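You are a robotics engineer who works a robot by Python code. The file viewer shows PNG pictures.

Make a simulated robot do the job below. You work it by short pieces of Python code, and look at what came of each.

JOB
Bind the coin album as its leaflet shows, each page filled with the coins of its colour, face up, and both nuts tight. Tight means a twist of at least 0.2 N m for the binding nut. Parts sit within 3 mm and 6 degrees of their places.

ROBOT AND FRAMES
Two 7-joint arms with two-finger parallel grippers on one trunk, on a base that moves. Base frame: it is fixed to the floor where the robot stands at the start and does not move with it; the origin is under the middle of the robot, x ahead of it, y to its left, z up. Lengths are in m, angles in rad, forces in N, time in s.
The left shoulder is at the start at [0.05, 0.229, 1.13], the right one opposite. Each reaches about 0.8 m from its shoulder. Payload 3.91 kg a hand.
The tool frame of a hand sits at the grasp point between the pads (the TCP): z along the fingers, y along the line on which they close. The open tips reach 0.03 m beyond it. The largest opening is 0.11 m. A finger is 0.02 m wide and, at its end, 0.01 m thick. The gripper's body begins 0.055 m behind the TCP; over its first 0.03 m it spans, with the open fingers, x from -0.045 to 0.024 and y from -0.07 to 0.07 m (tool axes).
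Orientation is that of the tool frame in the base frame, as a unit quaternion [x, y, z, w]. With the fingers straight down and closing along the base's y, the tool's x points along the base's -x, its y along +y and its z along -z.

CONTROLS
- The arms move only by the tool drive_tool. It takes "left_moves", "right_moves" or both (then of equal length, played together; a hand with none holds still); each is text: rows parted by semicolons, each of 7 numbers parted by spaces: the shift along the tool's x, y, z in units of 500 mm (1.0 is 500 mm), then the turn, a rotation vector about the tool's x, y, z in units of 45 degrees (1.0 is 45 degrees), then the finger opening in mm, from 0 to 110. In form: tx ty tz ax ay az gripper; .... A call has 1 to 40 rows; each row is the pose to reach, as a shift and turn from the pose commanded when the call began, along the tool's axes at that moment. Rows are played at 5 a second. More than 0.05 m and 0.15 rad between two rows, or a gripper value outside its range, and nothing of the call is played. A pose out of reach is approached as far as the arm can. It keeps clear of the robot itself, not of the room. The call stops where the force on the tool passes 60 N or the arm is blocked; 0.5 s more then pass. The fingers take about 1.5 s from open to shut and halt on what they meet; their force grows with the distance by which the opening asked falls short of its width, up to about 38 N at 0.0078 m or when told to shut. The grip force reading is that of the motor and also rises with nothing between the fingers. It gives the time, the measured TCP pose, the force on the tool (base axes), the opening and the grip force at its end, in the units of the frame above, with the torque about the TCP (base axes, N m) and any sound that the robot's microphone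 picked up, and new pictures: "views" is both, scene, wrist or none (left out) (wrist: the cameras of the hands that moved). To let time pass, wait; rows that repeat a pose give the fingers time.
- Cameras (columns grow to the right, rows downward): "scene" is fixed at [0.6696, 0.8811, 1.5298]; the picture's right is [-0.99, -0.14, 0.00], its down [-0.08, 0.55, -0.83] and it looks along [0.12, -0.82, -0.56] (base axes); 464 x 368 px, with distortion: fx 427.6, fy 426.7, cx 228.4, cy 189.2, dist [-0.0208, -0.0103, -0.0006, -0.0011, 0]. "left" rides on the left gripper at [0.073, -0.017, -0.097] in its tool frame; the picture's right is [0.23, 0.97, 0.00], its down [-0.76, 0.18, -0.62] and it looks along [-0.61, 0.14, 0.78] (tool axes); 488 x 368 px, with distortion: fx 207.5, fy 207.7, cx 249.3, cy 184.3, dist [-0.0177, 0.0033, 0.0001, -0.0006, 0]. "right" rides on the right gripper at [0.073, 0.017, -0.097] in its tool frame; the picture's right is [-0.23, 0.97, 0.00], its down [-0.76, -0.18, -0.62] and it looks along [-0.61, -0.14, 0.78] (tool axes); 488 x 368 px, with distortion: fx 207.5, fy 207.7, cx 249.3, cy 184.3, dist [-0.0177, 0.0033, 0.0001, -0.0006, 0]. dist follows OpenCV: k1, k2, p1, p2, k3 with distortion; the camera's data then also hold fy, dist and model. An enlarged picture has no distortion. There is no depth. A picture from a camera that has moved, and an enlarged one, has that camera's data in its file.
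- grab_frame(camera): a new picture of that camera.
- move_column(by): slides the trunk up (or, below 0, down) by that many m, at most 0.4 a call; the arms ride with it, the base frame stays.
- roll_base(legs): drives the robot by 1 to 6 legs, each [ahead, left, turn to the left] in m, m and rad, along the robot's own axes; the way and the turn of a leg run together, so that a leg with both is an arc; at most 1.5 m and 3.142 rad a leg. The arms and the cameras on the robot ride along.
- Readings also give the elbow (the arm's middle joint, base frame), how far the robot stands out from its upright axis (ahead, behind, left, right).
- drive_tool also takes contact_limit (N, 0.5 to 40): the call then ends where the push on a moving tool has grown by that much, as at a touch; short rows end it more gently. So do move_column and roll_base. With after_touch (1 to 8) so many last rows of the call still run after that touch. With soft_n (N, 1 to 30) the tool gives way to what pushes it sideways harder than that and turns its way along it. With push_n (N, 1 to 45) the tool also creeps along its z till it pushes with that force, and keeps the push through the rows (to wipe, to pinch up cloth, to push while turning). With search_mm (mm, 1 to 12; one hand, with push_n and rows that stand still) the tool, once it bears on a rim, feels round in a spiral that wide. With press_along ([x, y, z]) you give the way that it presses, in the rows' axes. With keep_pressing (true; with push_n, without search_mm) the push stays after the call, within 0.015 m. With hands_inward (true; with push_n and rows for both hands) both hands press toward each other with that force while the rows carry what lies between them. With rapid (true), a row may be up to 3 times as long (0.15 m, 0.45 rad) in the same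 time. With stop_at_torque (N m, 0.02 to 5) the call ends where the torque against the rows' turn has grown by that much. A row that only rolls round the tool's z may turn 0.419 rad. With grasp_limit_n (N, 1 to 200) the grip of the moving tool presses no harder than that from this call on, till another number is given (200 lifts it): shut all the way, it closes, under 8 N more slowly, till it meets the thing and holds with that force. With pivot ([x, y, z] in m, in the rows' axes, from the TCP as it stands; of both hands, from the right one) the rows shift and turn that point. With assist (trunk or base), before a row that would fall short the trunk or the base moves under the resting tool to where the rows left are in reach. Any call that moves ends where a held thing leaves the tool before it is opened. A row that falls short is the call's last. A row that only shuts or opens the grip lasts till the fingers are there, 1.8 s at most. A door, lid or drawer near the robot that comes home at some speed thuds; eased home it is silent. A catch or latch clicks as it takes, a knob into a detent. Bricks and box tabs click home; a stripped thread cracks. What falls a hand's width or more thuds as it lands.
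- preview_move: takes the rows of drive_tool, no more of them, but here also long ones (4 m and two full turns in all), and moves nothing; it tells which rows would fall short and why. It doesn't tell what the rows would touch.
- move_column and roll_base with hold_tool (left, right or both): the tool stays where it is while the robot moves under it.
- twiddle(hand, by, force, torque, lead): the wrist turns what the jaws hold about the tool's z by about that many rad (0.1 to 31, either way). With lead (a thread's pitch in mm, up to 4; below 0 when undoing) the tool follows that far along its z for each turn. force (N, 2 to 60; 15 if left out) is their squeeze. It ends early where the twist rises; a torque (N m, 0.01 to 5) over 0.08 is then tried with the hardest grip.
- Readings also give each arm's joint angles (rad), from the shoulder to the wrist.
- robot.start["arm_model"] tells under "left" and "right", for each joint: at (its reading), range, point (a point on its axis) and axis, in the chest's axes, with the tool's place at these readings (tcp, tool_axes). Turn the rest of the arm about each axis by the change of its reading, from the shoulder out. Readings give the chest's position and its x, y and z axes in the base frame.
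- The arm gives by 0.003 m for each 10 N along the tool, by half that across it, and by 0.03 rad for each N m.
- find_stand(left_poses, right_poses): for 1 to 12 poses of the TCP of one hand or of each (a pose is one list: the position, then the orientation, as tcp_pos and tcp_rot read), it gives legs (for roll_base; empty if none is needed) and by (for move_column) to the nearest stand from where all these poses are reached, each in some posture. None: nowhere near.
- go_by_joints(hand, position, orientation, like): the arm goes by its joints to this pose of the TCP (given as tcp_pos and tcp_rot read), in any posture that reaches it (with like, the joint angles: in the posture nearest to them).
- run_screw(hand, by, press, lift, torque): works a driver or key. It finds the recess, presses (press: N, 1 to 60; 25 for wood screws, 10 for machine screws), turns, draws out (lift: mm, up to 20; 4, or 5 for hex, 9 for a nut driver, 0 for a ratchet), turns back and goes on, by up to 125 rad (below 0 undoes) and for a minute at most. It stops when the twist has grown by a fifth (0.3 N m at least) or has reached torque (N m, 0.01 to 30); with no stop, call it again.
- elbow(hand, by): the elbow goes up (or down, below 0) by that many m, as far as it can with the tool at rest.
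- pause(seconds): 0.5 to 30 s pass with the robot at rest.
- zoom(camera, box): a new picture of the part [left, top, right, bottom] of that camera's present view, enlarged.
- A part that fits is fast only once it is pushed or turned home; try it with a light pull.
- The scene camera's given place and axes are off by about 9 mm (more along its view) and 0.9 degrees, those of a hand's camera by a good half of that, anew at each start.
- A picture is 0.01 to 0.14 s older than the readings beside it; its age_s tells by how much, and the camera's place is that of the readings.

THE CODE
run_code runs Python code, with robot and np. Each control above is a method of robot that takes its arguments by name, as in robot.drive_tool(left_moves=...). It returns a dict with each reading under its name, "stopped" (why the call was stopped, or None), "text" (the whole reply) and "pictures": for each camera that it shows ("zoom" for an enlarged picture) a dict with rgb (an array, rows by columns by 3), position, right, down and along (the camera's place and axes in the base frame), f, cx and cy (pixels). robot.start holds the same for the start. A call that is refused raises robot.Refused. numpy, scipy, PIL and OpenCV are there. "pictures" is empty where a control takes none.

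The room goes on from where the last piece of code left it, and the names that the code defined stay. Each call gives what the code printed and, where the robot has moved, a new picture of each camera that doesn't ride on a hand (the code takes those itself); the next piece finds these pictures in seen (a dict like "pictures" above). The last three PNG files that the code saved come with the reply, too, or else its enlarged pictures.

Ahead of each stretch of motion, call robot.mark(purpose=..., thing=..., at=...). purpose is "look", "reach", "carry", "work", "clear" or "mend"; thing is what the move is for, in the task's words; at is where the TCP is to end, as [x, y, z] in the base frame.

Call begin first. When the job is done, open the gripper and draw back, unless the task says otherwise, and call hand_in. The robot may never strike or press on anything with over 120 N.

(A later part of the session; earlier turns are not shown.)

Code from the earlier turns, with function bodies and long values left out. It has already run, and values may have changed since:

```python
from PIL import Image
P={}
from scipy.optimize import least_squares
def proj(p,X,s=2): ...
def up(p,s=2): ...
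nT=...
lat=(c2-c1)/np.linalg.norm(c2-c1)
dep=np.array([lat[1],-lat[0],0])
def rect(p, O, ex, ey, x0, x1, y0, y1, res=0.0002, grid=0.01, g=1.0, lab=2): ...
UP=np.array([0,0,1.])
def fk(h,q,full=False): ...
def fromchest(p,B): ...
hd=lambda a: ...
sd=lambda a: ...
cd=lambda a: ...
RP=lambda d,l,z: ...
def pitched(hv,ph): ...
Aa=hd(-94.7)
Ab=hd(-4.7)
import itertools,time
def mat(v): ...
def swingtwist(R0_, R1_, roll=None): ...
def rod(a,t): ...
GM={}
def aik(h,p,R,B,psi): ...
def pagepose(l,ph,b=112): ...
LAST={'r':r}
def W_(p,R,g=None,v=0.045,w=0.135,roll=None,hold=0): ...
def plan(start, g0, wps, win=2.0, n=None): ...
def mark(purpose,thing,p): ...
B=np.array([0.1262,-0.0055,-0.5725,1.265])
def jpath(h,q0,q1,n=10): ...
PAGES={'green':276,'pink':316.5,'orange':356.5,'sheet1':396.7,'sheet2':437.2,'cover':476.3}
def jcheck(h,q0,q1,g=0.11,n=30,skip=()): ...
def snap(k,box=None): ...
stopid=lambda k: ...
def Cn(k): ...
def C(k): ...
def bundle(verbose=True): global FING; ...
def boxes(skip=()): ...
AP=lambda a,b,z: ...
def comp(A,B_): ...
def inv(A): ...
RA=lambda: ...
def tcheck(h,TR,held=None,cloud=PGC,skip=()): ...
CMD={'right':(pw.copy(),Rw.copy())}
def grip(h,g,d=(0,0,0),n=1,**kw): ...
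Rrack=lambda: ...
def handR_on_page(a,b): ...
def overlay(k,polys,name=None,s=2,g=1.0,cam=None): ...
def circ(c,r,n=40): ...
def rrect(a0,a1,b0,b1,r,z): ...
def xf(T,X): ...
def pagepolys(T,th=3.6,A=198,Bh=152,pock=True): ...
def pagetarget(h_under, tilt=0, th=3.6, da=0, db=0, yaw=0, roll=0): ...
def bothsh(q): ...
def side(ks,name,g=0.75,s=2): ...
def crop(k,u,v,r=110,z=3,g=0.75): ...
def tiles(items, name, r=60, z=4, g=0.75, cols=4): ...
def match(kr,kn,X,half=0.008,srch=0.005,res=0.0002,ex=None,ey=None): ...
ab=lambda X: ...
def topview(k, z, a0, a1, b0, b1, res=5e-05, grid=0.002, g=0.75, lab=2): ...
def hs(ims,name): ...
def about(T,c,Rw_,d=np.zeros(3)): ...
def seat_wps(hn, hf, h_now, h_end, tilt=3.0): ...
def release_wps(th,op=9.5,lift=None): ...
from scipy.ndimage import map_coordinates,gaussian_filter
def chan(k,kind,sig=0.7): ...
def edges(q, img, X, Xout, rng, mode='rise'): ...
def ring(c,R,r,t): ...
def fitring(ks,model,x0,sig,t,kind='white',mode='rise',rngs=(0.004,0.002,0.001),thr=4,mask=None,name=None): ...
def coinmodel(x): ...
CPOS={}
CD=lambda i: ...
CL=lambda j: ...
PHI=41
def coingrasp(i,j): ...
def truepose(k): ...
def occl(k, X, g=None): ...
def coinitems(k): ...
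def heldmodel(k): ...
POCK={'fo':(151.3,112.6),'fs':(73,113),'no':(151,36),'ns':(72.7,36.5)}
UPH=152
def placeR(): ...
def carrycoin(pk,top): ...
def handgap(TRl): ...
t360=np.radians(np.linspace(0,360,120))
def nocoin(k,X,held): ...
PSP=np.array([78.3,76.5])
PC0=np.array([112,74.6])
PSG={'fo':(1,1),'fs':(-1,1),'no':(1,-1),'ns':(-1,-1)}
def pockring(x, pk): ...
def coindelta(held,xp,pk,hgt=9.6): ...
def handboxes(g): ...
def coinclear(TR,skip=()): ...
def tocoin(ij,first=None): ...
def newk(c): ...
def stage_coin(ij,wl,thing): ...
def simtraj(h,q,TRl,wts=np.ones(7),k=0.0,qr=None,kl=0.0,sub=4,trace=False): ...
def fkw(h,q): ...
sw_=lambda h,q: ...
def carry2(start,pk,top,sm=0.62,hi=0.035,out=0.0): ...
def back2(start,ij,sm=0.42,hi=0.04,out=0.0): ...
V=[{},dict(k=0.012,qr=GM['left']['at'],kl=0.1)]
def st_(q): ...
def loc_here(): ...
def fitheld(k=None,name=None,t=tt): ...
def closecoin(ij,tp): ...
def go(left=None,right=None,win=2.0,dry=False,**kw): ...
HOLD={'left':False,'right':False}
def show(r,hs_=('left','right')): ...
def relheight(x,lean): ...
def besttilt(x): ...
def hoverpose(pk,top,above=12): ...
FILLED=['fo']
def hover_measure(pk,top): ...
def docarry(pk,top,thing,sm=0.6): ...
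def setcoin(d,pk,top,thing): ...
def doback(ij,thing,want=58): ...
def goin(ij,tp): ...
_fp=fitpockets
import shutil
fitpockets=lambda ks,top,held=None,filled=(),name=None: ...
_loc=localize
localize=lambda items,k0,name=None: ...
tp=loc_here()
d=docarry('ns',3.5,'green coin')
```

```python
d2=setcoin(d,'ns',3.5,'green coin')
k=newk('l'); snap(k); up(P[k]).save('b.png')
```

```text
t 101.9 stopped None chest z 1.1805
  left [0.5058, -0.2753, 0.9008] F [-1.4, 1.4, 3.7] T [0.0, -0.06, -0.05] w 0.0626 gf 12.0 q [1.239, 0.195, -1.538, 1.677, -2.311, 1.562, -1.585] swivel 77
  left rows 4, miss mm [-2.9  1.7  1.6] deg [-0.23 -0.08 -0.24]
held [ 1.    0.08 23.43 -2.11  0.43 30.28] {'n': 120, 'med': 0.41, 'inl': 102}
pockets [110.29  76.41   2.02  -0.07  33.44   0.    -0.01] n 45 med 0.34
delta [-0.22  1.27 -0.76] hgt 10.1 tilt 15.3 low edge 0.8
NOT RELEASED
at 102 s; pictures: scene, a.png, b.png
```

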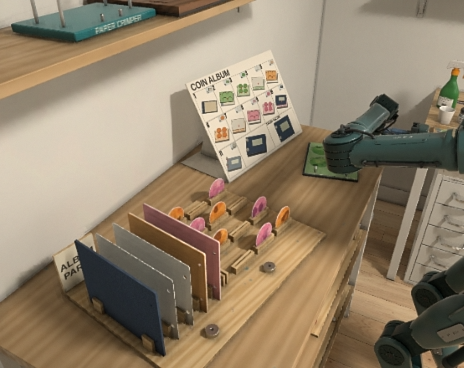

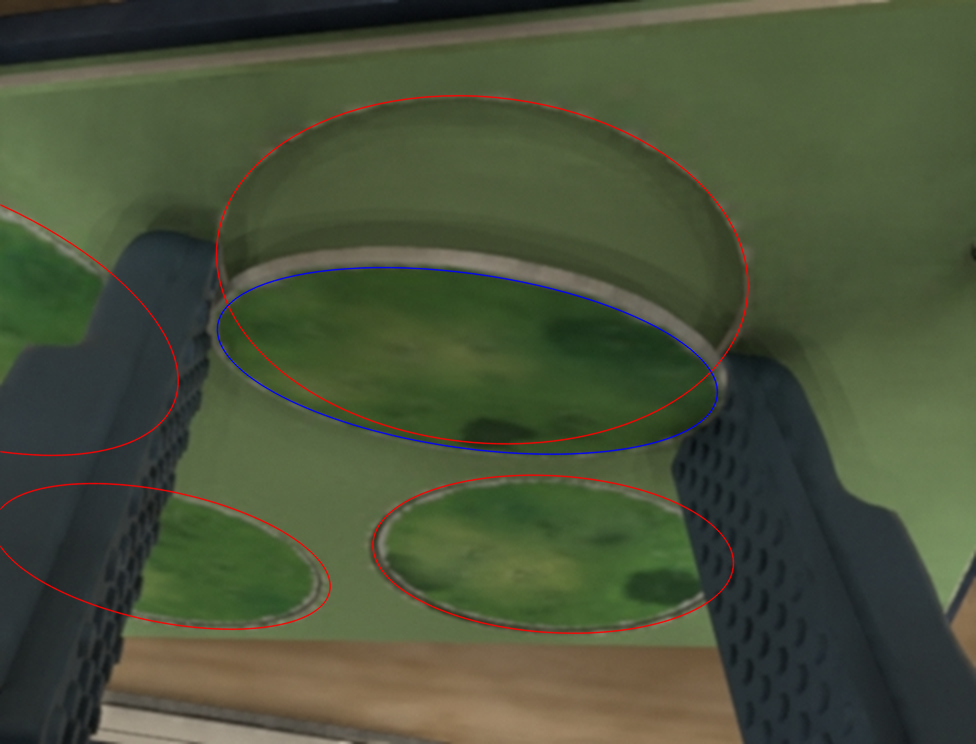

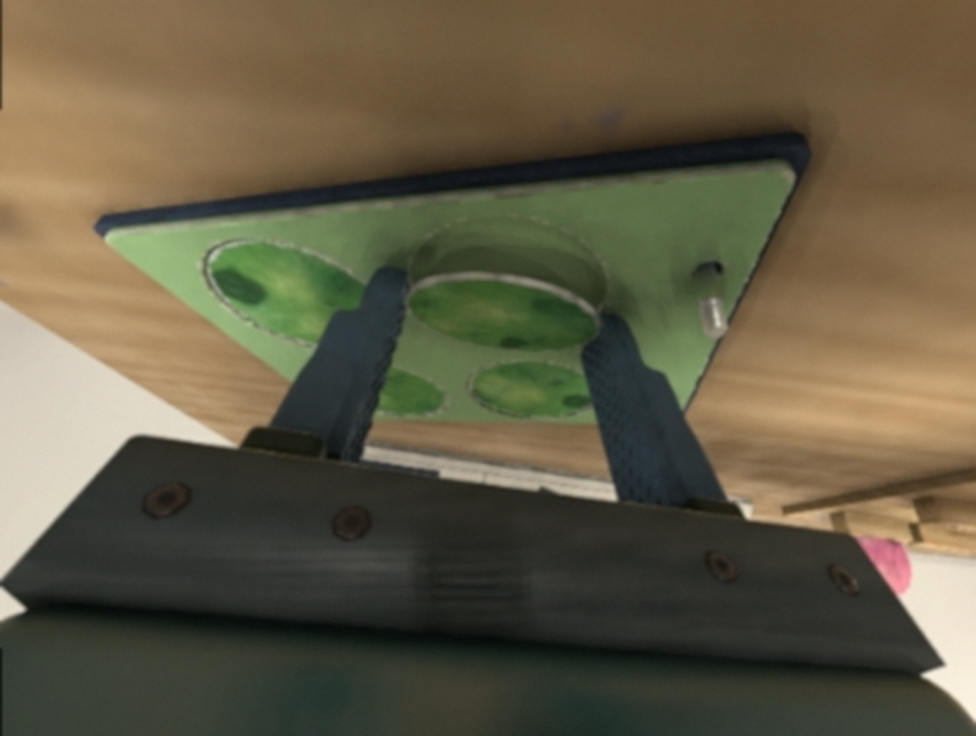

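```python
PGH=np.array([[-112.3,88.2],[-77.6,77.7]])   # page outline about the pockets' centre, mm
def chan(k,kind,sig=0.7):
    a=np.asarray(P[k]['rgb']).astype(float)
    if kind=='rgb': return np.stack([gaussian_filter(a[...,i],sig) for i in range(3)],-1)
    f={'min':lambda:a.min(2),'white':lambda:a.min(2)/(a.max(2)+8)*255,'gray':lambda:a.mean(2),'gr':lambda:(a[...,1]-a[...,0])/(a.sum(2)+20)*600}[kind]()
    return gaussian_filter(f,sig)
def pageframe(x): return AP(x[0],x[1],x[2]),RA()@mat(np.radians([x[5],x[6],x[3]]))
def fitpockets(ks,top,held=None,filled=(),name=None,zs=0.6):
    x0=np.r_[PC0-[1.5,0],top+0.6,0,33.4,0,0]; x=x0.copy(); sig=np.array([3,3,zs,0.7,0.12,0.15,0.15]); imgs={k:chan(k,'min') for k in ks}; Q={k:C(k) for k in ks}
    for rg in (0.005,0.003,0.0015,0.001):
        E=[]
        for k in ks:
            for pk in PSG:
                c,R,r=pockring(x,pk); dr=-0.0011 if pk in filled else 0; X=ring(c,R,r+dr,t360); dist=(c-Q[k]['position'])@Q[k]['along']
                if pk in filled and rg>0.002: continue
                e,n,stg_,ok=edges(Q[k],imgs[k]*(-1 if pk in filled else 1),X,ring(c,R,r*1.03,t360),max(rg*P[k]['f']/dist,1.6),'ridge'); ok&=(stg_>4)&occl(k,X)&nocoin(k,X,held)
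                E.append((k,pk,e,n,ok,dr,2.5 if pk in filled else 0.9))
        def f(y):
            o=[]
            for k,pk,e,n,ok,dr,s_ in E:
                c,R,r=pockring(y,pk); o.append(np.sum((proj(Q[k],ring(c,R,r+dr,t360),1)-e)*n,1)[ok]/s_)
            return np.concatenate(o+[(y-x0)/sig*2])
        s=least_squares(f,x,loss='cauchy',x_scale=sig)
        w=1/np.sqrt(1+s.fun**2); w[-7:]=1; s=least_squares(lambda y:f(y)*w,s.x,x_scale=sig); x=s.x
    res=np.abs(f(x)[:-7]); print('pockets',x.round(2),'n',len(res),'med %.2f'%np.median(res))
    if name: overlay(ks[0],[(ring(*pockring(x,pk),t360),(255,0,0)) for pk in PSG]+([(ring(*held,t360),(0,0,255))] if held else []),name)
    return x
# calibrate the pocket spacing on the empty page
def fitgeom(ks,x0):
    global PSP
    imgs={k:chan(k,'min') for k in ks}; x=np.r_[x0,PSP]; xi=x.copy(); sig=np.array([3,3,0.7,1,0.5,0.15,0.15,1,1])
    def pr(y,pk):
        R=RA()@mat(np.radians([y[5],y[6],y[3]])); return ring(AP(y[0],y[1],y[2])+R@np.r_[PSG[pk]*y[7:9]/2000,0],R,y[4]/1000,t360)
    for rg in (0.002,0.001,0.001):
        E=[]
        for k in ks:
            for pk in PSG:
                X=pr(x,pk); c=X.mean(0); e,n,s_,ok=edges(C(k),imgs[k],X,c+(X-c)*1.03,max(1.6,rg*P[k]['f']/((c-C(k)['position'])@C(k)['along'])),'ridge'); E.append((k,pk,e,n,ok&(s_>4)&occl(k,X,62)))
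        x=least_squares(lambda y:np.concatenate([np.sum((proj(C(k),pr(y,pk),1)-e)*n,1)[ok]/0.6 for k,pk,e,n,ok in E]+[(y-xi)/sig*2]),x,loss='cauchy',x_scale=sig).x
    print(ks,x.round(2))
fitgeom(['l10b','l10a'],[112,74.6,3.5,0,33.3,0,0]); fitgeom(['l14b'],[108.84,74.86,4.21,-0.26,33.3,0,0]); fitgeom(['l15b'],[109.4,75.3,4.4,-0.12,33.3,0,0])
d=hover_measure('ns',3.5)
```

```text
['l10b', 'l10a'] [112.29  74.32   3.49  -0.36  33.72  -0.18  -0.36  78.15  76.28]
['l14b'] [108.84  74.73   4.18  -0.39  33.38   0.01   0.02  78.27  76.32]
['l15b'] [109.36  75.34   4.52  -0.28  33.38   0.02   0.07  78.52  76.43]
held [ 1.06  0.09 23.33 -2.06  0.37 30.28] {'n': 120, 'med': 0.45, 'inl': 99}
pockets [110.46  75.15   2.9   -0.57  33.3   -0.07  -0.06] n 161 med 0.26
delta [-0.34  0.44  0.13] hgt 10.1 tilt 15.3 low edge 0.9
at 102 s; pictures: a.png
```

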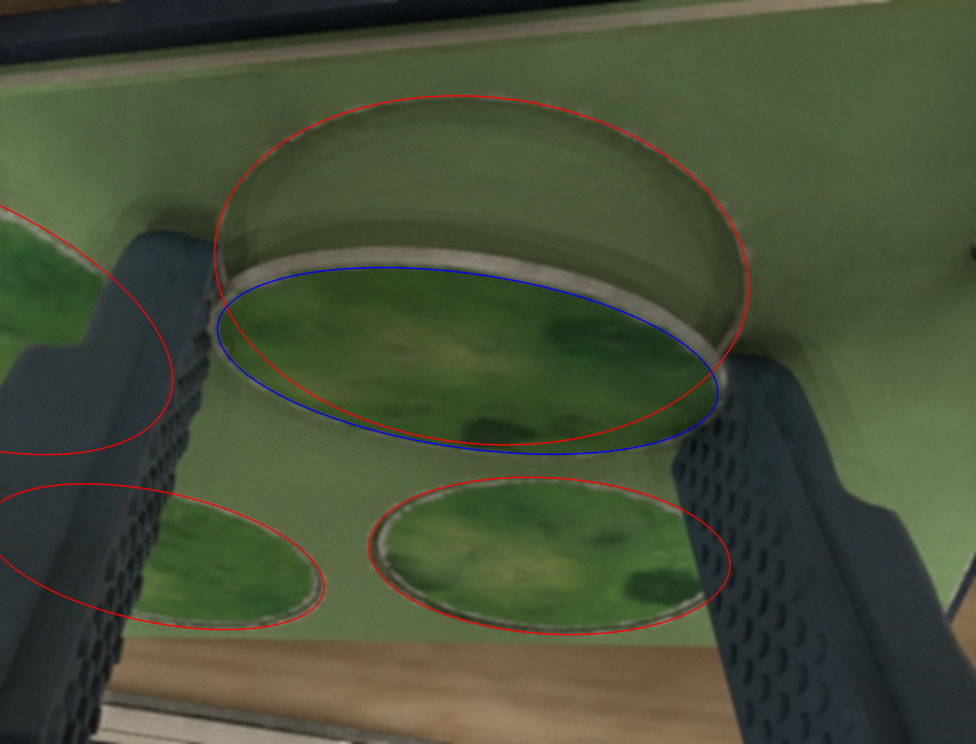

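```python
PSP=np.array([78.3,76.35])
p0,R0_=CMD['left']; dd=hd(UPH)*0.0013-Aa*0.0003
mark('carry','green coin',p0+dd)
r=go(left=[W_(p0+dd,R0_,hold=2)],win=1)
d=hover_measure('ns',3.5)
```

```text
t 102.8 stopped None chest z 1.1804
  left [0.5047, -0.2755, 0.9005] F [1.0, -1.4, 2.3] T [0.04, -0.09, -0.05] w 0.0624 gf 11.1 q [1.239, 0.197, -1.539, 1.681, -2.313, 1.566, -1.581] swivel 77
  left rows 3, miss mm [-2.9  2.1  2.7] deg [-0.16 -0.11 -0.26]
held [ 1.03  0.1  23.42 -2.21  0.42 30.28] {'n': 120, 'med': 0.4, 'inl': 97}
pockets [109.67  74.99   3.43  -0.52  33.36  -0.07  -0.02] n 160 med 0.20
delta [ 0.16  1.51 -0.32] hgt 10.1 tilt 15.2 low edge 0.9
at 103 s; pictures: scene, a.png
```

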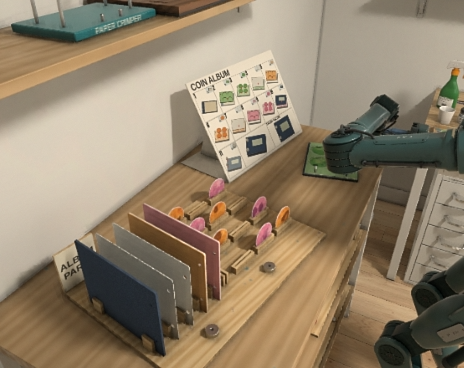

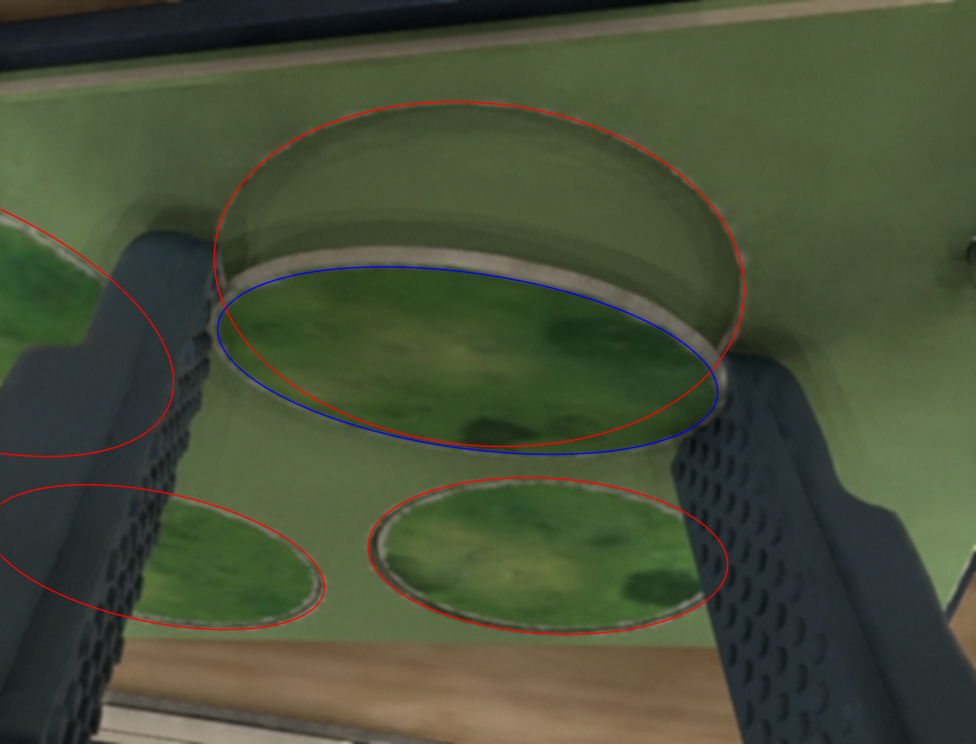

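```python
ks=[k for k in P if k[0]=='l' and k[-1]=='a' and k[1:-1].isdigit() and int(k[1:-1])>=14]
print([(k,ab(truepose(k)[0]).round(0)) for k in ks])
def seatfit(k,pk,top=3.5,xp=None):
    # ridge of the pocket and colour edge of the coin in one plane
    c0=AP(*POCK[pk],top+0.6)
    m=lambda x:(c0+RA()@np.array([x[0],x[1],0])/1000,RA(),x[2]/1000)
    xc,i1,_=fitring([k],m,[-1.5,0,30.5],[3,3,1],t360,mask=occl,rngs=(0.003,0.0012,0.0008))
    xg,i2,_=fitring([k],m,[xc[0],xc[1],xc[2]+1.2],[1,1,1],t360,kind='gray',mode='fall',mask=occl,rngs=(0.0007,0.0006))
    xw,i3,_=fitring([k],m,[xc[0],xc[1],xc[2]+2.1],[1,1,1],t360,kind='gray',mode='rise',mask=occl,rngs=(0.0007,0.0006))
    xr,i4,_=fitring([k],m,[xc[0],xc[1],xc[2]+2.8],[1,1,1],t360,kind='min',mode='ridge',mask=occl,rngs=(0.0007,0.0006))
    print(k,'colour',xc.round(2),'outer',xg.round(2),'wall',xw.round(2),'ridge',xr.round(2))
    return rect(C(k),c0+RA()@np.array([xc[0],xc[1],0])/1000,Aa,Ab,-0.037,0.037,-0.037,0.037,0.0001,0.004,0.7)
Image.fromarray(seatfit('l16a','fo')).save('a.png')
```

```text
[('l14a', array([147., 104.,  47.])), ('l15a', array([146., 107.,  37.])), ('l16a', array([146., 107.,  37.])), ('l21a', array([-338.,  243.,   80.])), ('l22a', array([-334.,  258.,   54.])), ('l23a', array([-334.,  257.,   51.])), ('l24a', array([ 71., 107.,  45.])), ('l25a', array([ 71., 107.,  45.])), ('l26a', array([ 69., 108.,  37.])), ('l27a', array([ 69., 108.,  37.])), ('l28a', array([-238.,  274.,   82.])), ('l29a', array([-232.,  286.,   51.])), ('l30a', array([-234.,  287.,   51.])), ('l31a', array([147.,  27.,  48.])), ('l32a', array([147.,  27.,  48.])), ('l33a', array([145.,  30.,  37.])), ('l34a', array([145.,  29.,  36.])), ('l35a', array([-283.,  367.,   82.])), ('l36a', array([-283.,  367.,   82.])), ('l37a',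 array([-278.,  383.,   52.])), ('l38a', array([-279.,  380.,   52.])), ('l39a', array([69., 28., 51.])), ('l40a', array([68., 30., 36.])), ('l42a', array([68., 30., 36.])), ('l43a', array([67., 29., 37.]))]
l16a colour [-2.68  0.75 30.5 ] outer [-2.66  0.84 31.73] wall [-2.4   1.03 32.8 ] ridge [-2.31  1.31 33.51]
at 103 s; pictures: a.png
```

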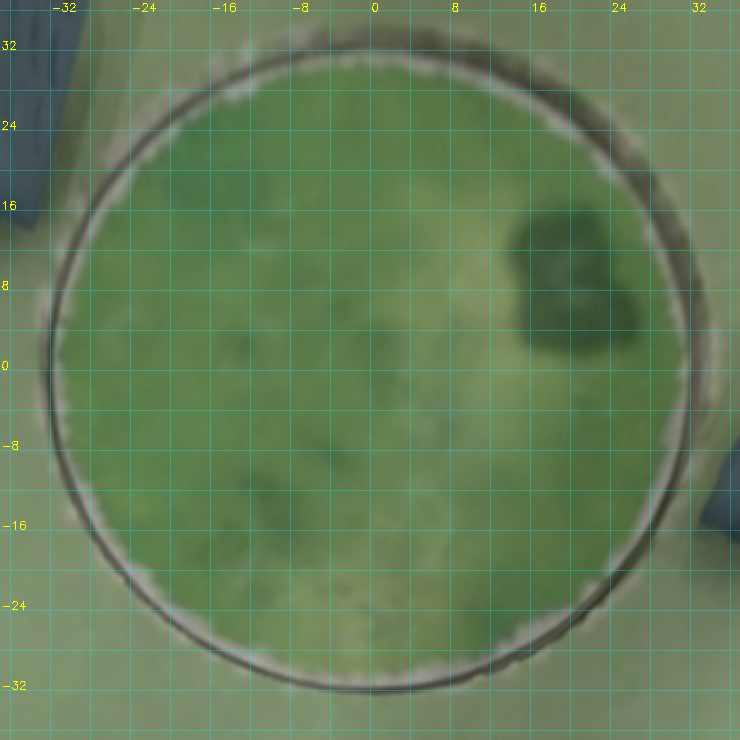

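```python
p0,R0_=CMD['left']; dd=-hd(UPH)*0.0010+UP*0.0008
r=go(left=[W_(p0+dd,R0_,hold=2)],win=1)
d=hover_measure('ns',3.5)
```

```text
t 103.5 stopped None chest z 1.1804
  left [0.5047, -0.2754, 0.9004] F [-1.1, 0.0, 2.9] T [0.09, -0.04, 0.01] w 0.0624 gf 11.1 q [1.239, 0.197, -1.539, 1.679, -2.307, 1.564, -1.583] swivel 77
  left rows 3, miss mm [-3.8  1.3  1.8] deg [-0.15 -0.03 -0.27]
held [ 1.04  0.11 23.38 -2.18  0.44 30.28] {'n': 120, 'med': 0.37, 'inl': 97}
pockets [111.04  75.05   3.62  -0.55  33.36  -0.04  -0.03] n 157 med 0.20
delta [ 0.23  1.54 -0.1 ] hgt 10.1 tilt 15.3 low edge 0.8
at 104 s; pictures: scene, a.png
```

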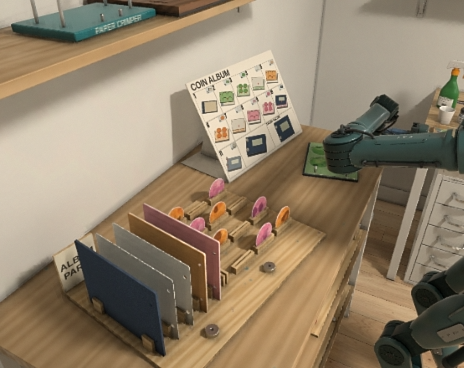

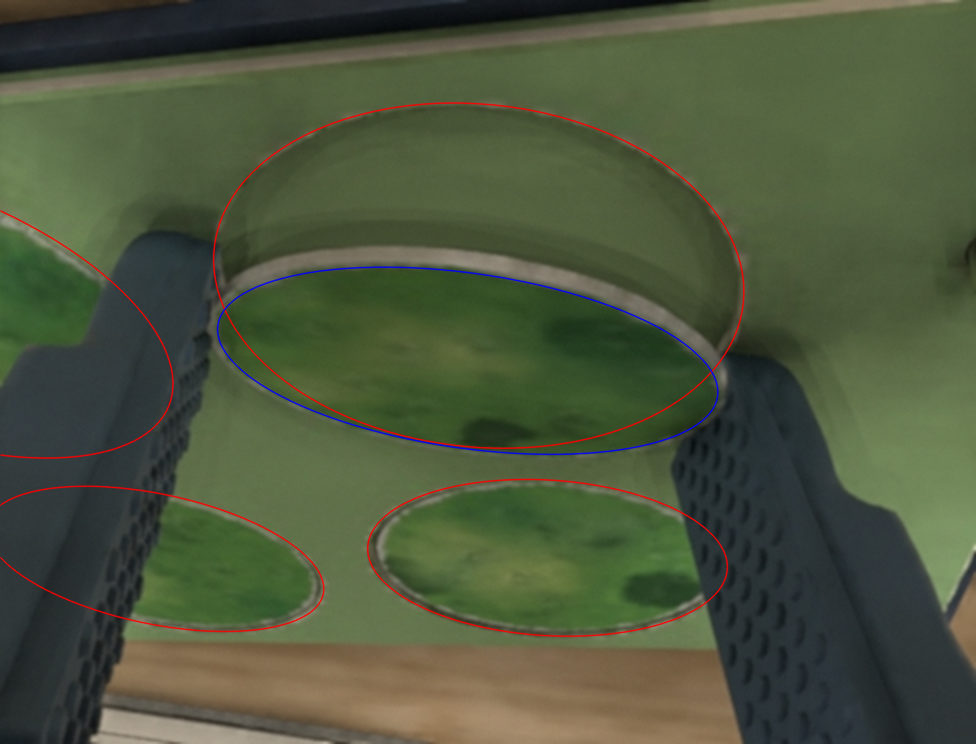

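```python
p0,R0_=CMD['left']; dd=-hd(UPH)*0.0005+UP*0.002
r=go(left=[W_(p0+dd,R0_,hold=2)],win=1)
d=hover_measure('ns',3.5)
def letgo(pk,thing):
    mark('clear',thing,CMD['left'][0]); HOLD['left']=False
    r=grip('left',70,n=2); FILLED.append(pk)
    k=newk('l'); snap(k+'a',[165,90,345,230]); up(P[k+'a']).save('a.png'); snap(k+'b',[40,40,420,240]); up(P[k+'b']).save('b.png')
if np.linalg.norm(d[:2])<0.001: letgo('ns','green coin')
```

```text
t 104.3 stopped None chest z 1.1803
  left [0.5056, -0.2756, 0.9012] F [0.1, 1.0, -0.4] T [0.0, 0.0, 0.04] w 0.0624 gf 11.3 q [1.241, 0.195, -1.536, 1.676, -2.304, 1.567, -1.585] swivel 77
  left rows 3, miss mm [-3.4  2.   0.8] deg [-0.05  0.03 -0.09]
held [ 0.95  0.08 23.53 -2.23  0.35 30.27] {'n': 120, 'med': 0.48, 'inl': 95}
pockets [110.36  75.31   3.73  -0.51  33.37  -0.02  -0.04] n 151 med 0.17
delta [ 0.05  0.88 -1.03] hgt 10.0 tilt 15.4 low edge 0.7
t 105.1 stopped None chest z 1.1804
  left [0.5056, -0.2757, 0.9013] F [0.7, -0.3, 0.8] T [-0.01, 0.02, 0.0] w 0.0704 gf 0.1 q [1.241, 0.195, -1.536, 1.676, -2.304, 1.567, -1.585] swivel 77
at 105 s; pictures: scene, a.png, b.png
```

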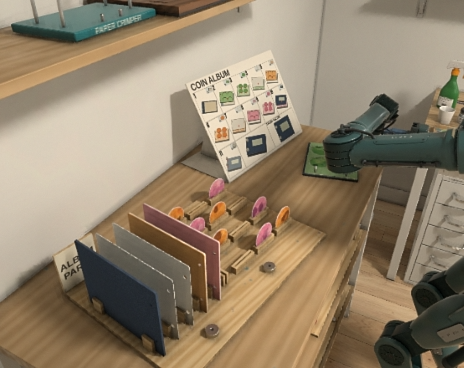

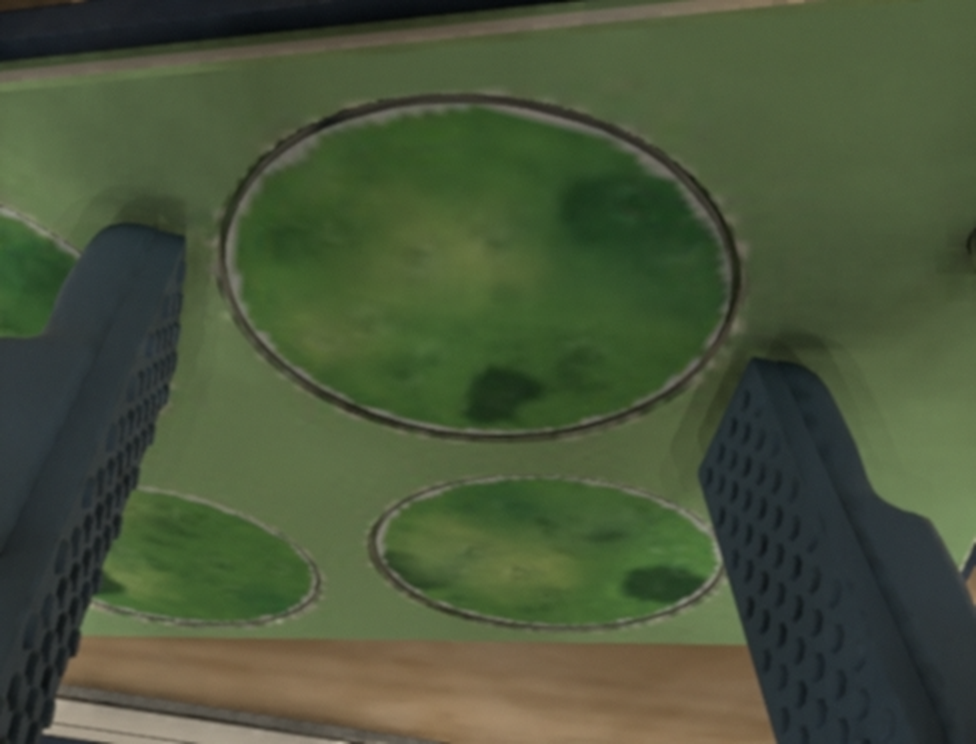

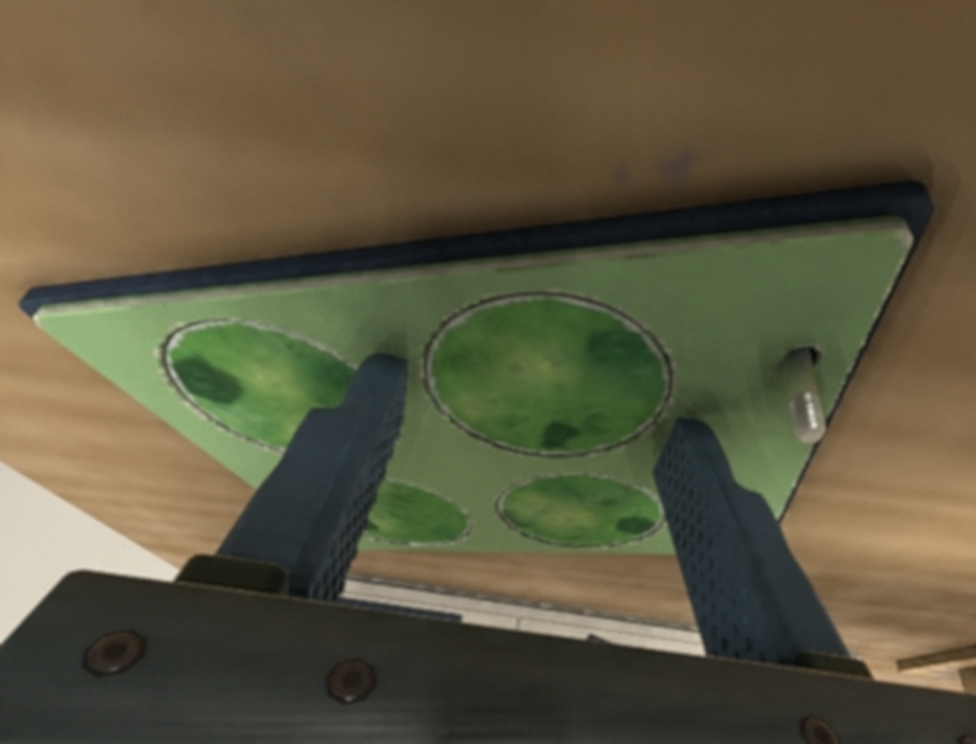

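```python
def relheight(x,lean): return (10-x[0])*sd(lean)+(29.5-x[2])*cd(lean)+1.7
def besttilt(x):
    t=18.
    for _ in range(5): t=np.degrees(np.arcsin((relheight(x,PHI-t+x[3])-1.2)/31.2))
    return t-x[3],relheight(x,PHI-t+x[3])
def hover_measure(pk,top):
    k=newk('l'); snap(k+'a',[165,90,345,230]); snap(k+'b',[40,0,488,240])
    x,held=fitheld(k+'a',t=t360); xp=fitpockets([k+'a',k+'b'],top,held,FILLED,name='a.png')
    lean=np.degrees(np.arccos(-truepose(k+'a')[1][2,2])); tilt=np.degrees(np.arccos(held[1][2,2])); hg=relheight(x,lean)
    cc=held[0]-held[1][:,2]*0.001; d=pockring(xp,pk)[0]-hd(UPH)*0.0003*(tilt/18)**2+UP*hg/1000-cc
    print('delta',(RA().T@d*1000).round(2),'hgt %.1f tilt %.1f low edge %.1f'%(hg,tilt,hg-31.2*sd(tilt)-1)); return d
def setcoin(d,pk,top,thing):
    p0,R0_=CMD['left']; dh=d*[1,1,0]
    r=go(left=[W_(p0+dh+UP*d[2]*0.4,R0_,v=0.005),W_(p0+d,R0_,v=0.005)],win=1)
    d2=hover_measure(pk,top)
    if np.linalg.norm(d2[:2])>0.00115 or d2[2]<-0.0025:
        print('NOT RELEASED'); return d2
    letgo(pk,thing)
def topage(start,name,roll,sm=0.45,ph=25,lift0=True):
    p0,R0_=start; p,R=pagepose(PAGES[name],ph,115); pre=p-R[:,2]*0.062; f,sw,tw=swingtwist(R0_,R,roll)
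    e=pre-dep*0.035-lat*0.05+UP*0.02; w=[]
    b=p0+UP*0.06 if lift0 else p0
    if lift0: w+=[W_(p0+UP*0.02,R0_,v=0.02),W_(b,f(0.04),w=0.145)]
    m=b+(e-b)*0.45; m[2]=max(m[2],1.02)
    return w+[W_(m,f(sm),45,w=0.145,roll=roll),W_(e,f(0.97),24,w=0.145,roll=roll),W_(pre,R,24),W_(p,R,24,v=0.02)]
def handpage(): return about((AP(0,0,140),RA()),AP(20,0,140),rod(UP,np.radians(8)),Ab*0.008)
def tohand(start,PinL,lift,sm=0.5,mid=0.0):
    p0,R0_=start; Lh=comp(handpage(),inv(PinL)); f,_,_=swingtwist(R0_,Lh[1])
    top=p0+UP*lift-dep*0.012; m=top+(Lh[0]-top)*0.5; m[2]=max(1.09,top[2]*0.65+Lh[0][2]*0.35)+mid
    return [W_(p0+UP*0.04,R0_,v=0.018),W_(top,R0_),W_(m,f(sm)),W_(Lh[0]+UP*0.012+Ab*0.012,f(0.97)),W_(*Lh,v=0.015)]
def simrep(q,T_,h='left'):
    rg=GM[h]['rg']; o=[]
    for v in V:
        v=dict(v)
        if 'qr' in v: v['qr']=GM[h]['at']
        Q=simtraj(h,q,T_,sub=2,trace=True,**v); m=np.minimum(Q-rg[:,0],rg[:,1]-Q).min(0)
        o.append(Q[-1]); print('    swivel %d marg %.2f(j%d) q2max %.2f q6min %.2f'%(sw_(h,Q[-1]),m.min(),m.argmin()+1,Q[:,1].max(),np.abs(Q[:,5]).min()),Q[-1].round(2))
    return o
q=LAST['r']['left_joint angles']
for sm in (0.3,0.5,0.7):
    wl=topage(CMD['left'],'sheet1',-1,sm); T_=plan(CMD['left'],70,wl); print('sm',sm,len(T_)); o=simrep(q,T_)
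    g=pagepose(PAGES['sheet1'],25,115); Pin=comp(inv(g),(RP(71.5,PAGES['sheet1'],0.5),Rrack()))
    T2_=plan(g,0,tohand(g,Pin,0.175)); print('  carry',len(T2_)); simrep(o[0],T2_)
```

```text
sm 0.3 31
    swivel 144 marg 0.00(j4) q2max 2.28 q6min 0.07 [ 0.15  1.88 -1.09  1.34 -2.12 -0.61  0.87]
    swivel 92 marg 0.00(j4) q2max 2.26 q6min 0.23 [ 2.03  1.94 -2.18  1.34 -0.67  0.49 -1.17]
  carry 23
    swivel 143 marg 0.00(j1) q2max 2.57 q6min 0.61 [-1.15  2.57  0.4   1.61 -1.93 -1.12  1.99]
    swivel 143 marg 0.00(j1) q2max 2.57 q6min 0.60 [-1.15  2.57  0.41  1.61 -1.94 -1.12  1.99]
sm 0.5 30
    swivel 133 marg 0.00(j4) q2max 2.24 q6min 0.01 [ 0.52  1.84 -1.3   1.34 -2.38 -0.51  1.01]
    swivel 138 marg 0.00(j4) q2max 2.25 q6min 0.02 [ 0.36  1.85 -1.2   1.34 -2.27 -0.55  0.95]
  carry 23
    swivel 142 marg 0.00(j1) q2max 2.57 q6min 0.51 [-1.15  2.57  0.43  1.61 -1.96 -1.1   2.  ]
    swivel 143 marg 0.00(j1) q2max 2.57 q6min 0.51 [-1.15  2.57  0.41  1.61 -1.94 -1.11  1.99]
sm 0.7 32
    swivel 123 marg 0.00(j4) q2max 2.23 q6min 0.02 [ 0.96  1.82 -1.58  1.34 -2.71 -0.45  1.22]
    swivel 129 marg 0.00(j4) q2max 2.23 q6min 0.02 [ 0.7   1.83 -1.41  1.34 -2.51 -0.48  1.09]
  carry 23
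    swivel 141 marg 0.00(j1) q2max 2.57 q6min 0.44 [-1.15  2.57  0.45  1.61 -1.97 -1.09  2.  ]
    swivel 143 marg 0.00(j1) q2max 2.57 q6min 0.45 [-1.15  2.57  0.42  1.61 -1.95 -1.11  2.  ]
at 105 s; pictures: none, as the robot has not moved
```

```python
def score(q,T_,want=45,h='left'):
    rg=GM[h]['rg']; sc=0; o=[]
    for v in V:
        Q=simtraj(h,q,T_,sub=2,trace=True,**v); m=np.minimum(Q-rg[:,0],rg[:,1]-Q).min()
        sc=max(sc,abs(sw_(h,Q[-1])-want)+300*max(0,0.15-m)+200*max(0,Q[:,1].max()-1.25)); o.append(Q[-1])
    return sc+len(T_)*0.5,o
def topage2(start,name,md,ml,mz,sm,mph,ph=25):
    p0,R0_=start; p,R=pagepose(PAGES[name],ph,115); pre=p-R[:,2]*0.062; f,sw,tw=swingtwist(R0_,pitched(dep,mph),-1)
    e=pre-dep*0.02-lat*0.06+UP*0.035; b=p0+UP*0.06
    return [W_(p0+UP*0.02,R0_,v=0.02),W_(b,f(0.04),w=0.145),W_(RP(md,ml,mz),f(sm),45,w=0.145,roll=-1),W_(e,pitched(dep,ph+8)@mat([0,0,0.08]),24,w=0.145),W_(pre,R,24),W_(p,R,24,v=0.02)]
t0=time.time(); res=[]
for md,ml,mz,sm,mph in itertools.product((60,130),(20,120),(150,),(0.6,0.9),(40,62)):
    wl=topage2(CMD['left'],'sheet1',md,ml,mz,sm,mph); T_=plan(CMD['left'],70,wl); sc,o=score(q,T_); res.append((sc,md,ml,mz,sm,mph,len(T_),[st_(x) for x in o]))
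for r_ in sorted(res)[:8]: print(r_)
print(time.time()-t0)
for psi in (25,45,60):
    qq=aik('left',*g,B,psi)[0]
    for sm in (0.3,0.6):
        T2_=plan(g,0,tohand(g,Pin,0.175,sm)); print('carry from',psi,sm); simrep(qq,T2_)
```

```text
(np.float64(247.39331691399659), 130, 120, 150, 0.6, 62, 30, ['95F', '93F'])
(np.float64(247.73312783338133), 130, 120, 150, 0.9, 62, 33, ['95F', '94F'])
(np.float64(247.80184280081238), 130, 120, 150, 0.6, 40, 30, ['95F', '93F'])
(np.float64(248.42583230606294), 60, 120, 150, 0.6, 62, 30, ['93F', '91F'])
(np.float64(248.52891318152214), 130, 20, 150, 0.6, 62, 30, ['95F', '93F'])
(np.float64(249.13132112072122), 130, 20, 150, 0.6, 40, 30, ['95F', '94F'])
(np.float64(249.32273625519898), 60, 120, 150, 0.9, 62, 33, ['94F', '92F'])
(np.float64(250.98177461967566), 130, 20, 150, 0.9, 62, 35, ['95F', '94F'])
6.857432842254639
carry from 25 0.3
    swivel 13 marg 0.38(j4) q2max 1.01 q6min 1.18 [ 0.39  0.22 -0.05  1.59 -1.43  1.33  0.41]
    swivel 1 marg 0.38(j4) q2max 0.99 q6min 1.19 [ 0.39  0.07  0.09  1.59 -1.58  1.48  0.42]
carry from 25 0.6
    swivel 16 marg 0.51(j6) q2max 1.03 q6min 1.18 [ 0.39  0.25 -0.09  1.59 -1.39  1.3   0.4 ]
    swivel 8 marg 0.40(j6) q2max 1.00 q6min 1.19 [ 0.39  0.15  0.01  1.59 -1.49  1.4   0.41]
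carry from 45 0.3
    swivel 38 marg 0.38(j4) q2max 1.10 q6min 0.72 [ 0.46  0.52 -0.4   1.59 -1.09  1.03  0.3 ]
    swivel 23 marg 0.38(j4) q2max 1.08 q6min 0.97 [ 0.4   0.33 -0.17  1.59 -1.31  1.22  0.38]
carry from 45 0.6
    swivel 43 marg 0.64(j4) q2max 1.11 q6min 0.91 [ 0.49  0.56 -0.46  1.59 -1.02  0.99  0.27]
    swivel 29 marg 0.64(j4) q2max 1.09 q6min 0.97 [ 0.42  0.41 -0.26  1.59 -1.22  1.14  0.35]
carry from 60 0.3
    swivel 60 marg 0.38(j4) q2max 1.49 q6min 0.32 [ 0.64  0.74 -0.77  1.59 -0.69  0.82  0.08]
    swivel 38 marg 0.38(j4) q2max 1.13 q6min 0.79 [ 0.46  0.51 -0.39  1.59 -1.1   1.04  0.31]
carry from 60 0.6
    swivel 59 marg 0.50(j1) q2max 1.40 q6min 0.69 [ 0.63  0.73 -0.75  1.59 -0.72  0.83  0.1 ]
    swivel 45 marg 0.60(j1) q2max 1.14 q6min 0.81 [ 0.5   0.58 -0.49  1.59 -0.99  0.96  0.25]
at 105 s; pictures: none, as the robot has not moved
```

```python
p0,R0_=CMD['left']; lifted=(p0+UP*0.07,R0_)
ql=simtraj('left',q,plan(CMD['left'],70,[W_(*lifted)]))
p,R=pagepose(PAGES['sheet1'],25,115)
for back,upz,dl in ((0.075,0.0,0),(0.085,0.03,0),(0.10,0.03,-0.02)):
    stg=p-R[:,2]*back+UP*upz+lat*dl
    for psi in (45,55):
        qq=aik('left',stg,R,B,psi)[0]; print(back,upz,psi,qq.round(2)); jcheck('left',ql,qq,0.024)
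jpath('left',ql,qq)
```

```text
0.075 0.0 45 [-0.51  0.81  1.17  1.5  -1.53  1.07 -0.81]
left hand (0.0, (0, 0), np.float64(0.57)) arm (-0.007, (0, 1), np.float64(0.67)) dev 0.149 len 0.83
0.075 0.0 55 [-0.67  0.86  1.16  1.5  -1.4   0.96 -0.82]
left hand (0.0, 'table', np.float64(0.53)) arm (-0.03, (0, 1), np.float64(0.6)) dev 0.155 len 0.84
0.085 0.03 45 [-0.56  0.85  1.26  1.53 -1.52  1.12 -0.74]
left hand (0.0, (0, 0), np.float64(0.53)) arm (0.002, (0, 1), np.float64(0.63)) dev 0.154 len 0.84
0.085 0.03 55 [-0.74  0.88  1.26  1.53 -1.39  1.   -0.76]
left hand (0.0, (0, 0), np.float64(0.53)) arm (-0.021, (0, 1), np.float64(0.6)) dev 0.163 len 0.85
0.1 0.03 45 [-0.61  0.79  1.3   1.65 -1.53  1.13 -0.68]
left hand (0.0, (0, 0), np.float64(0.57)) arm (0.011, (0, 1), np.float64(0.63)) dev 0.149 len 0.82
0.1 0.03 55 [-0.78  0.82  1.31  1.65 -1.41  1.   -0.7 ]
left hand (0.0, (1, 0), np.float64(0.57)) arm (-0.013, (0, 0), np.float64(0.57)) dev 0.157 len 0.83
0.0 [ 0.509 -0.276  0.971] z [ 0.35 -0.19 -0.92] wrist [ 0.44 -0.24  1.14] elb [0.57 0.03 1.11] minz 0.939 maxn 0.602
0.1 [ 0.503 -0.277  0.964] z [ 0.05 -0.3  -0.95] wrist [ 0.49 -0.22  1.15] elb [0.56 0.06 1.06] minz 0.916 maxn 0.607
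0.2 [ 0.523 -0.264  0.959] z [-0.16 -0.44 -0.88] wrist [ 0.55 -0.18  1.13] elb [0.54 0.1  1.01] minz 0.903 maxn 0.650
0.3 [ 0.563 -0.232  0.947] z [-0.26 -0.59 -0.76] wrist [ 0.61 -0.12  1.09] elb [0.52 0.14 0.97] minz 0.892 maxn 0.694
0.4 [ 0.613 -0.177  0.927] z [-0.23 -0.73 -0.64] wrist [ 0.66 -0.04  1.05] elb [0.49 0.19 0.94] minz 0.881 maxn 0.719
0.5 [ 0.663 -0.097  0.904] z [-0.1  -0.82 -0.56] wrist [0.68 0.06 1.01] elb [0.45 0.23 0.93] minz 0.869 maxn 0.729
0.6 [0.703 0.005 0.888] z [ 0.09 -0.85 -0.52] wrist [0.69 0.17 0.99] elb [0.42 0.28 0.92] minz 0.862 maxn 0.737
0.7 [0.729 0.119 0.89 ] z [ 0.3  -0.8  -0.52] wrist [0.67 0.27 0.99] elb [0.38 0.33 0.94] minz 0.862 maxn 0.723
0.8 [0.742 0.233 0.917] z [ 0.5  -0.69 -0.51] wrist [0.65 0.36 1.01] elb [0.35 0.37 0.96] minz 0.888 maxn 0.690
0.9 [0.744 0.332 0.974] z [ 0.67 -0.56 -0.49] wrist [0.62 0.44 1.07] elb [0.33 0.41 1.  ] minz 0.947 maxn 0.651
1.0 [0.74  0.405 1.055] z [ 0.8  -0.43 -0.42] wrist [0.59 0.49 1.14] elb [0.31 0.44 1.04] minz 1.033 maxn 0.615
at 105 s; pictures: none, as the robot has not moved
```

```python
def topage3(start,name,md=110,ml=90,mz=160,sm=0.7,mph=50,ph=25,lift0=False):
    p0,R0_=start; p,R=pagepose(PAGES[name],ph,115); pre=p-R[:,2]*0.062; f,sw,tw=swingtwist(R0_,pitched(dep,mph),-1)
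    e=pre-dep*0.025-lat*0.06+UP*0.03
    w=[W_(p0+UP*0.02,R0_,v=0.02),W_(p0+UP*0.06,f(0.04),w=0.145)] if lift0 else []
    return w+[W_(RP(md,ml,mz),f(sm),45,w=0.145,roll=-1),W_(e,pitched(dep,ph+6)@mat([0,0,0.08]),24,w=0.145),W_(pre,R,24),W_(p,R,24,v=0.02)]
print(sw_('left',ql))
for psi in (50,58,66):
    q0_=aik('left',*lifted,B,psi)[0]; print(psi,fromchest(fk('left',q0_,True)[2],B)[3].round(3),fromchest(fk('left',ql,True)[2],B)[3].round(3))
    for md,ml,mz,sm in ((110,90,160,0.7),(60,60,160,0.7),(130,60,130,0.9)):
        T_=plan(lifted,70,topage3(lifted,'sheet1',md,ml,mz,sm)); sc,o=score(q0_,T_,50); print('  ',md,ml,mz,sm,len(T_),round(sc),[st_(x) for x in o])
```

```text
77.35584526049578
50 [0.522 0.022 1.023] [0.567 0.031 1.114]
   110 90 160 0.7 29 117 ['-7', '9']
   60 60 160 0.7 29 109 ['0', '8']
   130 60 130 0.9 34 118 ['-7', '15']
58 [0.539 0.026 1.047] [0.567 0.031 1.114]
   110 90 160 0.7 29 86 ['8', '19']
   60 60 160 0.7 29 100 ['6', '16']
   130 60 130 0.9 34 82 ['8', '25']
66 [0.553 0.029 1.074] [0.567 0.031 1.114]
   110 90 160 0.7 29 246 ['38', '95F']
   60 60 160 0.7 29 257 ['27', '95F']
   130 60 130 0.9 34 300 ['29', '136F']
at 105 s; pictures: none, as the robot has not moved
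```

```python
def leg1(start,via,Rv,g=24):
    p0,R0_=start; f,sw,tw=swingtwist(R0_,Rv,-1); b=p0+UP*0.06
    return [W_(p0+UP*0.02,R0_,v=0.02),W_(b,f(0.04),w=0.145),W_(b+(via-b)*0.5+UP*0.01+nT*0.01,f(0.7),45,w=0.145,roll=-1),W_(via,Rv,g,w=0.145,roll=-1)]
p,R=pagepose(PAGES['sheet1'],25,115); stg=p-R[:,2]*0.085+UP*0.02
for via,Rv in ((RP(60,70,170),pitched(hd(-45),40)),(RP(50,140,180),pitched(hd(-40),35)),(RP(70,20,170),pitched(hd(-55),40))):
    T_=plan(CMD['left'],70,leg1(CMD['left'],via,Rv)); print(via,len(T_)); o=simrep(q,T_); tcheck('left',T_)
    qq=aik('left',stg,R,B,50)[0]
    for x in o: jcheck('left',x,qq,0.024)
jpath('left',o[0],qq,6)
```

```text
[0.6621 0.0949 1.0379] 24
    swivel 117 marg 0.07(j4) q2max 2.02 q6min 0.32 [ 0.45  2.02 -0.78  2.36 -2.21  0.32  0.9 ]
    swivel 111 marg 0.07(j4) q2max 1.95 q6min 0.41 [ 0.66  1.95 -0.92  2.36 -2.09  0.41  0.73]
left hand (0.018, 'table', 0) wrist (0.126, 'table', 0)
left hand (0.008, 'orange', np.float64(0.9)) arm (0.08, 'pink', np.float64(0.8)) dev 0.147 len 0.54
left hand (0.006, 'pink', np.float64(0.9)) arm (0.077, 'pink', np.float64(0.8)) dev 0.144 len 0.54
[0.6866 0.1612 1.0479] 24
    swivel 123 marg 0.04(j4) q2max 2.15 q6min 0.09 [ 0.6   2.15 -1.04  2.27 -2.34  0.09  0.99]
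    swivel 119 marg 0.04(j4) q2max 2.12 q6min 0.13 [ 0.68  2.12 -1.08  2.27 -2.08  0.13  0.71]
left hand (0.018, 'table', 0) wrist (0.126, 'table', 0)
left hand (0.007, 'pink', np.float64(0.9)) arm (0.075, 'pink', np.float64(0.8)) dev 0.156 len 0.55
left hand (0.008, 'orange', np.float64(0.93)) arm (0.075, 'pink', np.float64(0.8)) dev 0.151 len 0.55
[0.6471 0.0461 1.0379] 23
    swivel 112 marg 0.12(j4) q2max 1.91 q6min 0.36 [ 0.32  1.91 -0.58  2.35 -2.01  0.36  0.63]
    swivel 106 marg 0.12(j4) q2max 1.83 q6min 0.46 [ 0.53  1.83 -0.73  2.35 -1.96  0.46  0.53]
left hand (0.018, 'table', 0) wrist (0.126, 'table', 0)
left hand (0.008, 'pink', np.float64(0.9)) arm (0.083, 'pink', np.float64(0.77)) dev 0.140 len 0.54
left hand (0.005, 'orange', np.float64(0.9)) arm (0.078, 'pink', np.float64(0.8)) dev 0.136 len 0.54
0.0 [0.647 0.046 1.038] z [ 0.44 -0.63 -0.64] wrist [0.56 0.17 1.16] elb [0.44 0.42 1.27] minz 1.011 maxn 0.661
0.2 [0.691 0.021 1.064] z [ 0.48 -0.66 -0.58] wrist [0.6  0.15 1.17] elb [0.47 0.41 1.23] minz 1.033 maxn 0.714
0.3 [0.736 0.026 1.089] z [ 0.53 -0.68 -0.51] wrist [0.64 0.15 1.19] elb [0.48 0.41 1.18] minz 1.057 maxn 0.754
0.5 [0.78  0.071 1.102] z [ 0.59 -0.66 -0.46] wrist [0.67 0.2  1.19] elb [0.47 0.41 1.13] minz 1.072 maxn 0.778
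0.7 [0.81  0.158 1.095] z [ 0.65 -0.62 -0.44] wrist [0.69 0.28 1.18] elb [0.44 0.42 1.08] minz 1.069 maxn 0.775
0.8 [0.809 0.278 1.07 ] z [ 0.72 -0.54 -0.43] wrist [0.67 0.38 1.15] elb [0.39 0.42 1.04] minz 1.047 maxn 0.729
1.0 [0.762 0.416 1.039] z [ 0.8  -0.43 -0.42] wrist [0.61 0.5  1.12] elb [0.33 0.42 1.02] minz 1.017 maxn 0.632
at 105 s; pictures: none, as the robot has not moved
```

```python
Bs=B.copy(); B[3]=1.28
up_=(CMD['left'][0]+UP*0.10,CMD['left'][1])
for nm in ('sheet1','sheet2'):
  for md,ml,mz,sm in ((110,90,150,0.7),(60,100,150,0.7),(60,100,150,0.45),(130,60,120,0.9)):
    T_=plan(up_,70,topage3(up_,nm,md,ml,mz,sm)); print(nm,md,ml,mz,sm,len(T_)); o=simrep(q,T_)
g=pagepose(PAGES['sheet1'],25,115)
for psi in (50,70,85):
    qq=aik('left',*g,B,psi)[0]; T2_=plan(g,0,tohand(g,Pin,0.175,0.6)); print('carry from',psi); simrep(qq,T2_)
B[:]=Bs
```

```text
sheet1 110 90 150 0.7 29
    swivel 136 marg 0.19(j5) q2max 2.01 q6min 0.05 [ 1.32  1.61 -2.22  1.14 -2.24 -0.59  0.8 ]
    swivel 137 marg 0.31(j5) q2max 2.00 q6min 0.05 [ 1.06  1.6  -1.97  1.14 -2.21 -0.6   0.79]
sheet1 60 100 150 0.7 29
    swivel 136 marg 0.22(j5) q2max 2.03 q6min 0.02 [ 1.26  1.61 -2.16  1.14 -2.23 -0.6   0.8 ]
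    swivel 138 marg 0.22(j4) q2max 2.02 q6min 0.03 [ 0.99  1.6  -1.91  1.14 -2.21 -0.61  0.79]
sheet1 60 100 150 0.45 29
    swivel 139 marg 0.25(j4) q2max 2.01 q6min 0.06 [ 0.64  1.6  -1.57  1.14 -2.18 -0.62  0.78]
    swivel 139 marg 0.25(j4) q2max 2.01 q6min 0.07 [ 0.56  1.6  -1.5   1.14 -2.17 -0.62  0.77]
sheet1 130 60 120 0.9 34
    swivel 131 marg 0.00(j3) q2max 2.02 q6min 0.07 [ 1.75  1.64 -2.57  1.14 -2.33 -0.57  0.84]
    swivel 136 marg 0.00(j5) q2max 2.02 q6min 0.06 [ 1.43  1.61 -2.32  1.14 -2.25 -0.59  0.81]
sheet2 110 90 150 0.7 29
    swivel 142 marg 0.35(j4) q2max 1.97 q6min 0.06 [ 0.82  1.51 -1.79  0.88 -2.3  -0.74  0.97]
    swivel 140 marg 0.35(j4) q2max 1.97 q6min 0.07 [ 0.69  1.51 -1.64  0.88 -2.32 -0.73  0.98]
sheet2 60 100 150 0.7 29
    swivel 142 marg 0.22(j4) q2max 1.99 q6min 0.08 [ 0.85  1.51 -1.82  0.88 -2.3  -0.74  0.97]
    swivel 141 marg 0.22(j4) q2max 1.99 q6min 0.10 [ 0.7   1.51 -1.65  0.88 -2.32 -0.73  0.98]
sheet2 60 100 150 0.45 29
    swivel 137 marg 0.25(j4) q2max 2.01 q6min 0.06 [ 0.32  1.51 -1.22  0.88 -2.39 -0.72  1.  ]
    swivel 138 marg 0.25(j4) q2max 2.02 q6min 0.08 [ 0.34  1.51 -1.24  0.88 -2.39 -0.72  1.  ]
sheet2 130 60 120 0.9 35
    swivel 149 marg 0.00(j5) q2max 1.98 q6min 0.07 [ 1.41  1.48 -2.49  0.88 -2.15 -0.78  0.92]
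    swivel 145 marg 0.00(j5) q2max 1.98 q6min 0.07 [ 1.18  1.5  -2.2   0.88 -2.23 -0.76  0.94]
carry from 50
    swivel 38 marg 0.62(j1) q2max 0.99 q6min 0.82 [ 0.4   0.44 -0.44  1.34 -1.01  1.1  -0.02]
    swivel 32 marg 0.68(j1) q2max 0.98 q6min 0.82 [ 0.37  0.38 -0.34  1.34 -1.12  1.16  0.02]
carry from 70
    swivel 58 marg 0.22(j1) q2max 1.32 q6min 0.62 [ 0.54  0.62 -0.79  1.34 -0.65  0.93 -0.19]
    swivel 49 marg 0.31(j1) q2max 1.09 q6min 0.63 [ 0.46  0.54 -0.63  1.34 -0.82  1.   -0.1 ]
carry from 85
    swivel 147 marg 0.00(j1) q2max 2.57 q6min 0.51 [-1.15  2.57  0.34  1.5   1.29  1.27 -1.33]
    swivel 59 marg 0.02(j1) q2max 1.28 q6min 0.51 [ 0.54  0.62 -0.8   1.34 -0.64  0.93 -0.2 ]
at 105 s; pictures: none, as the robot has not moved
```

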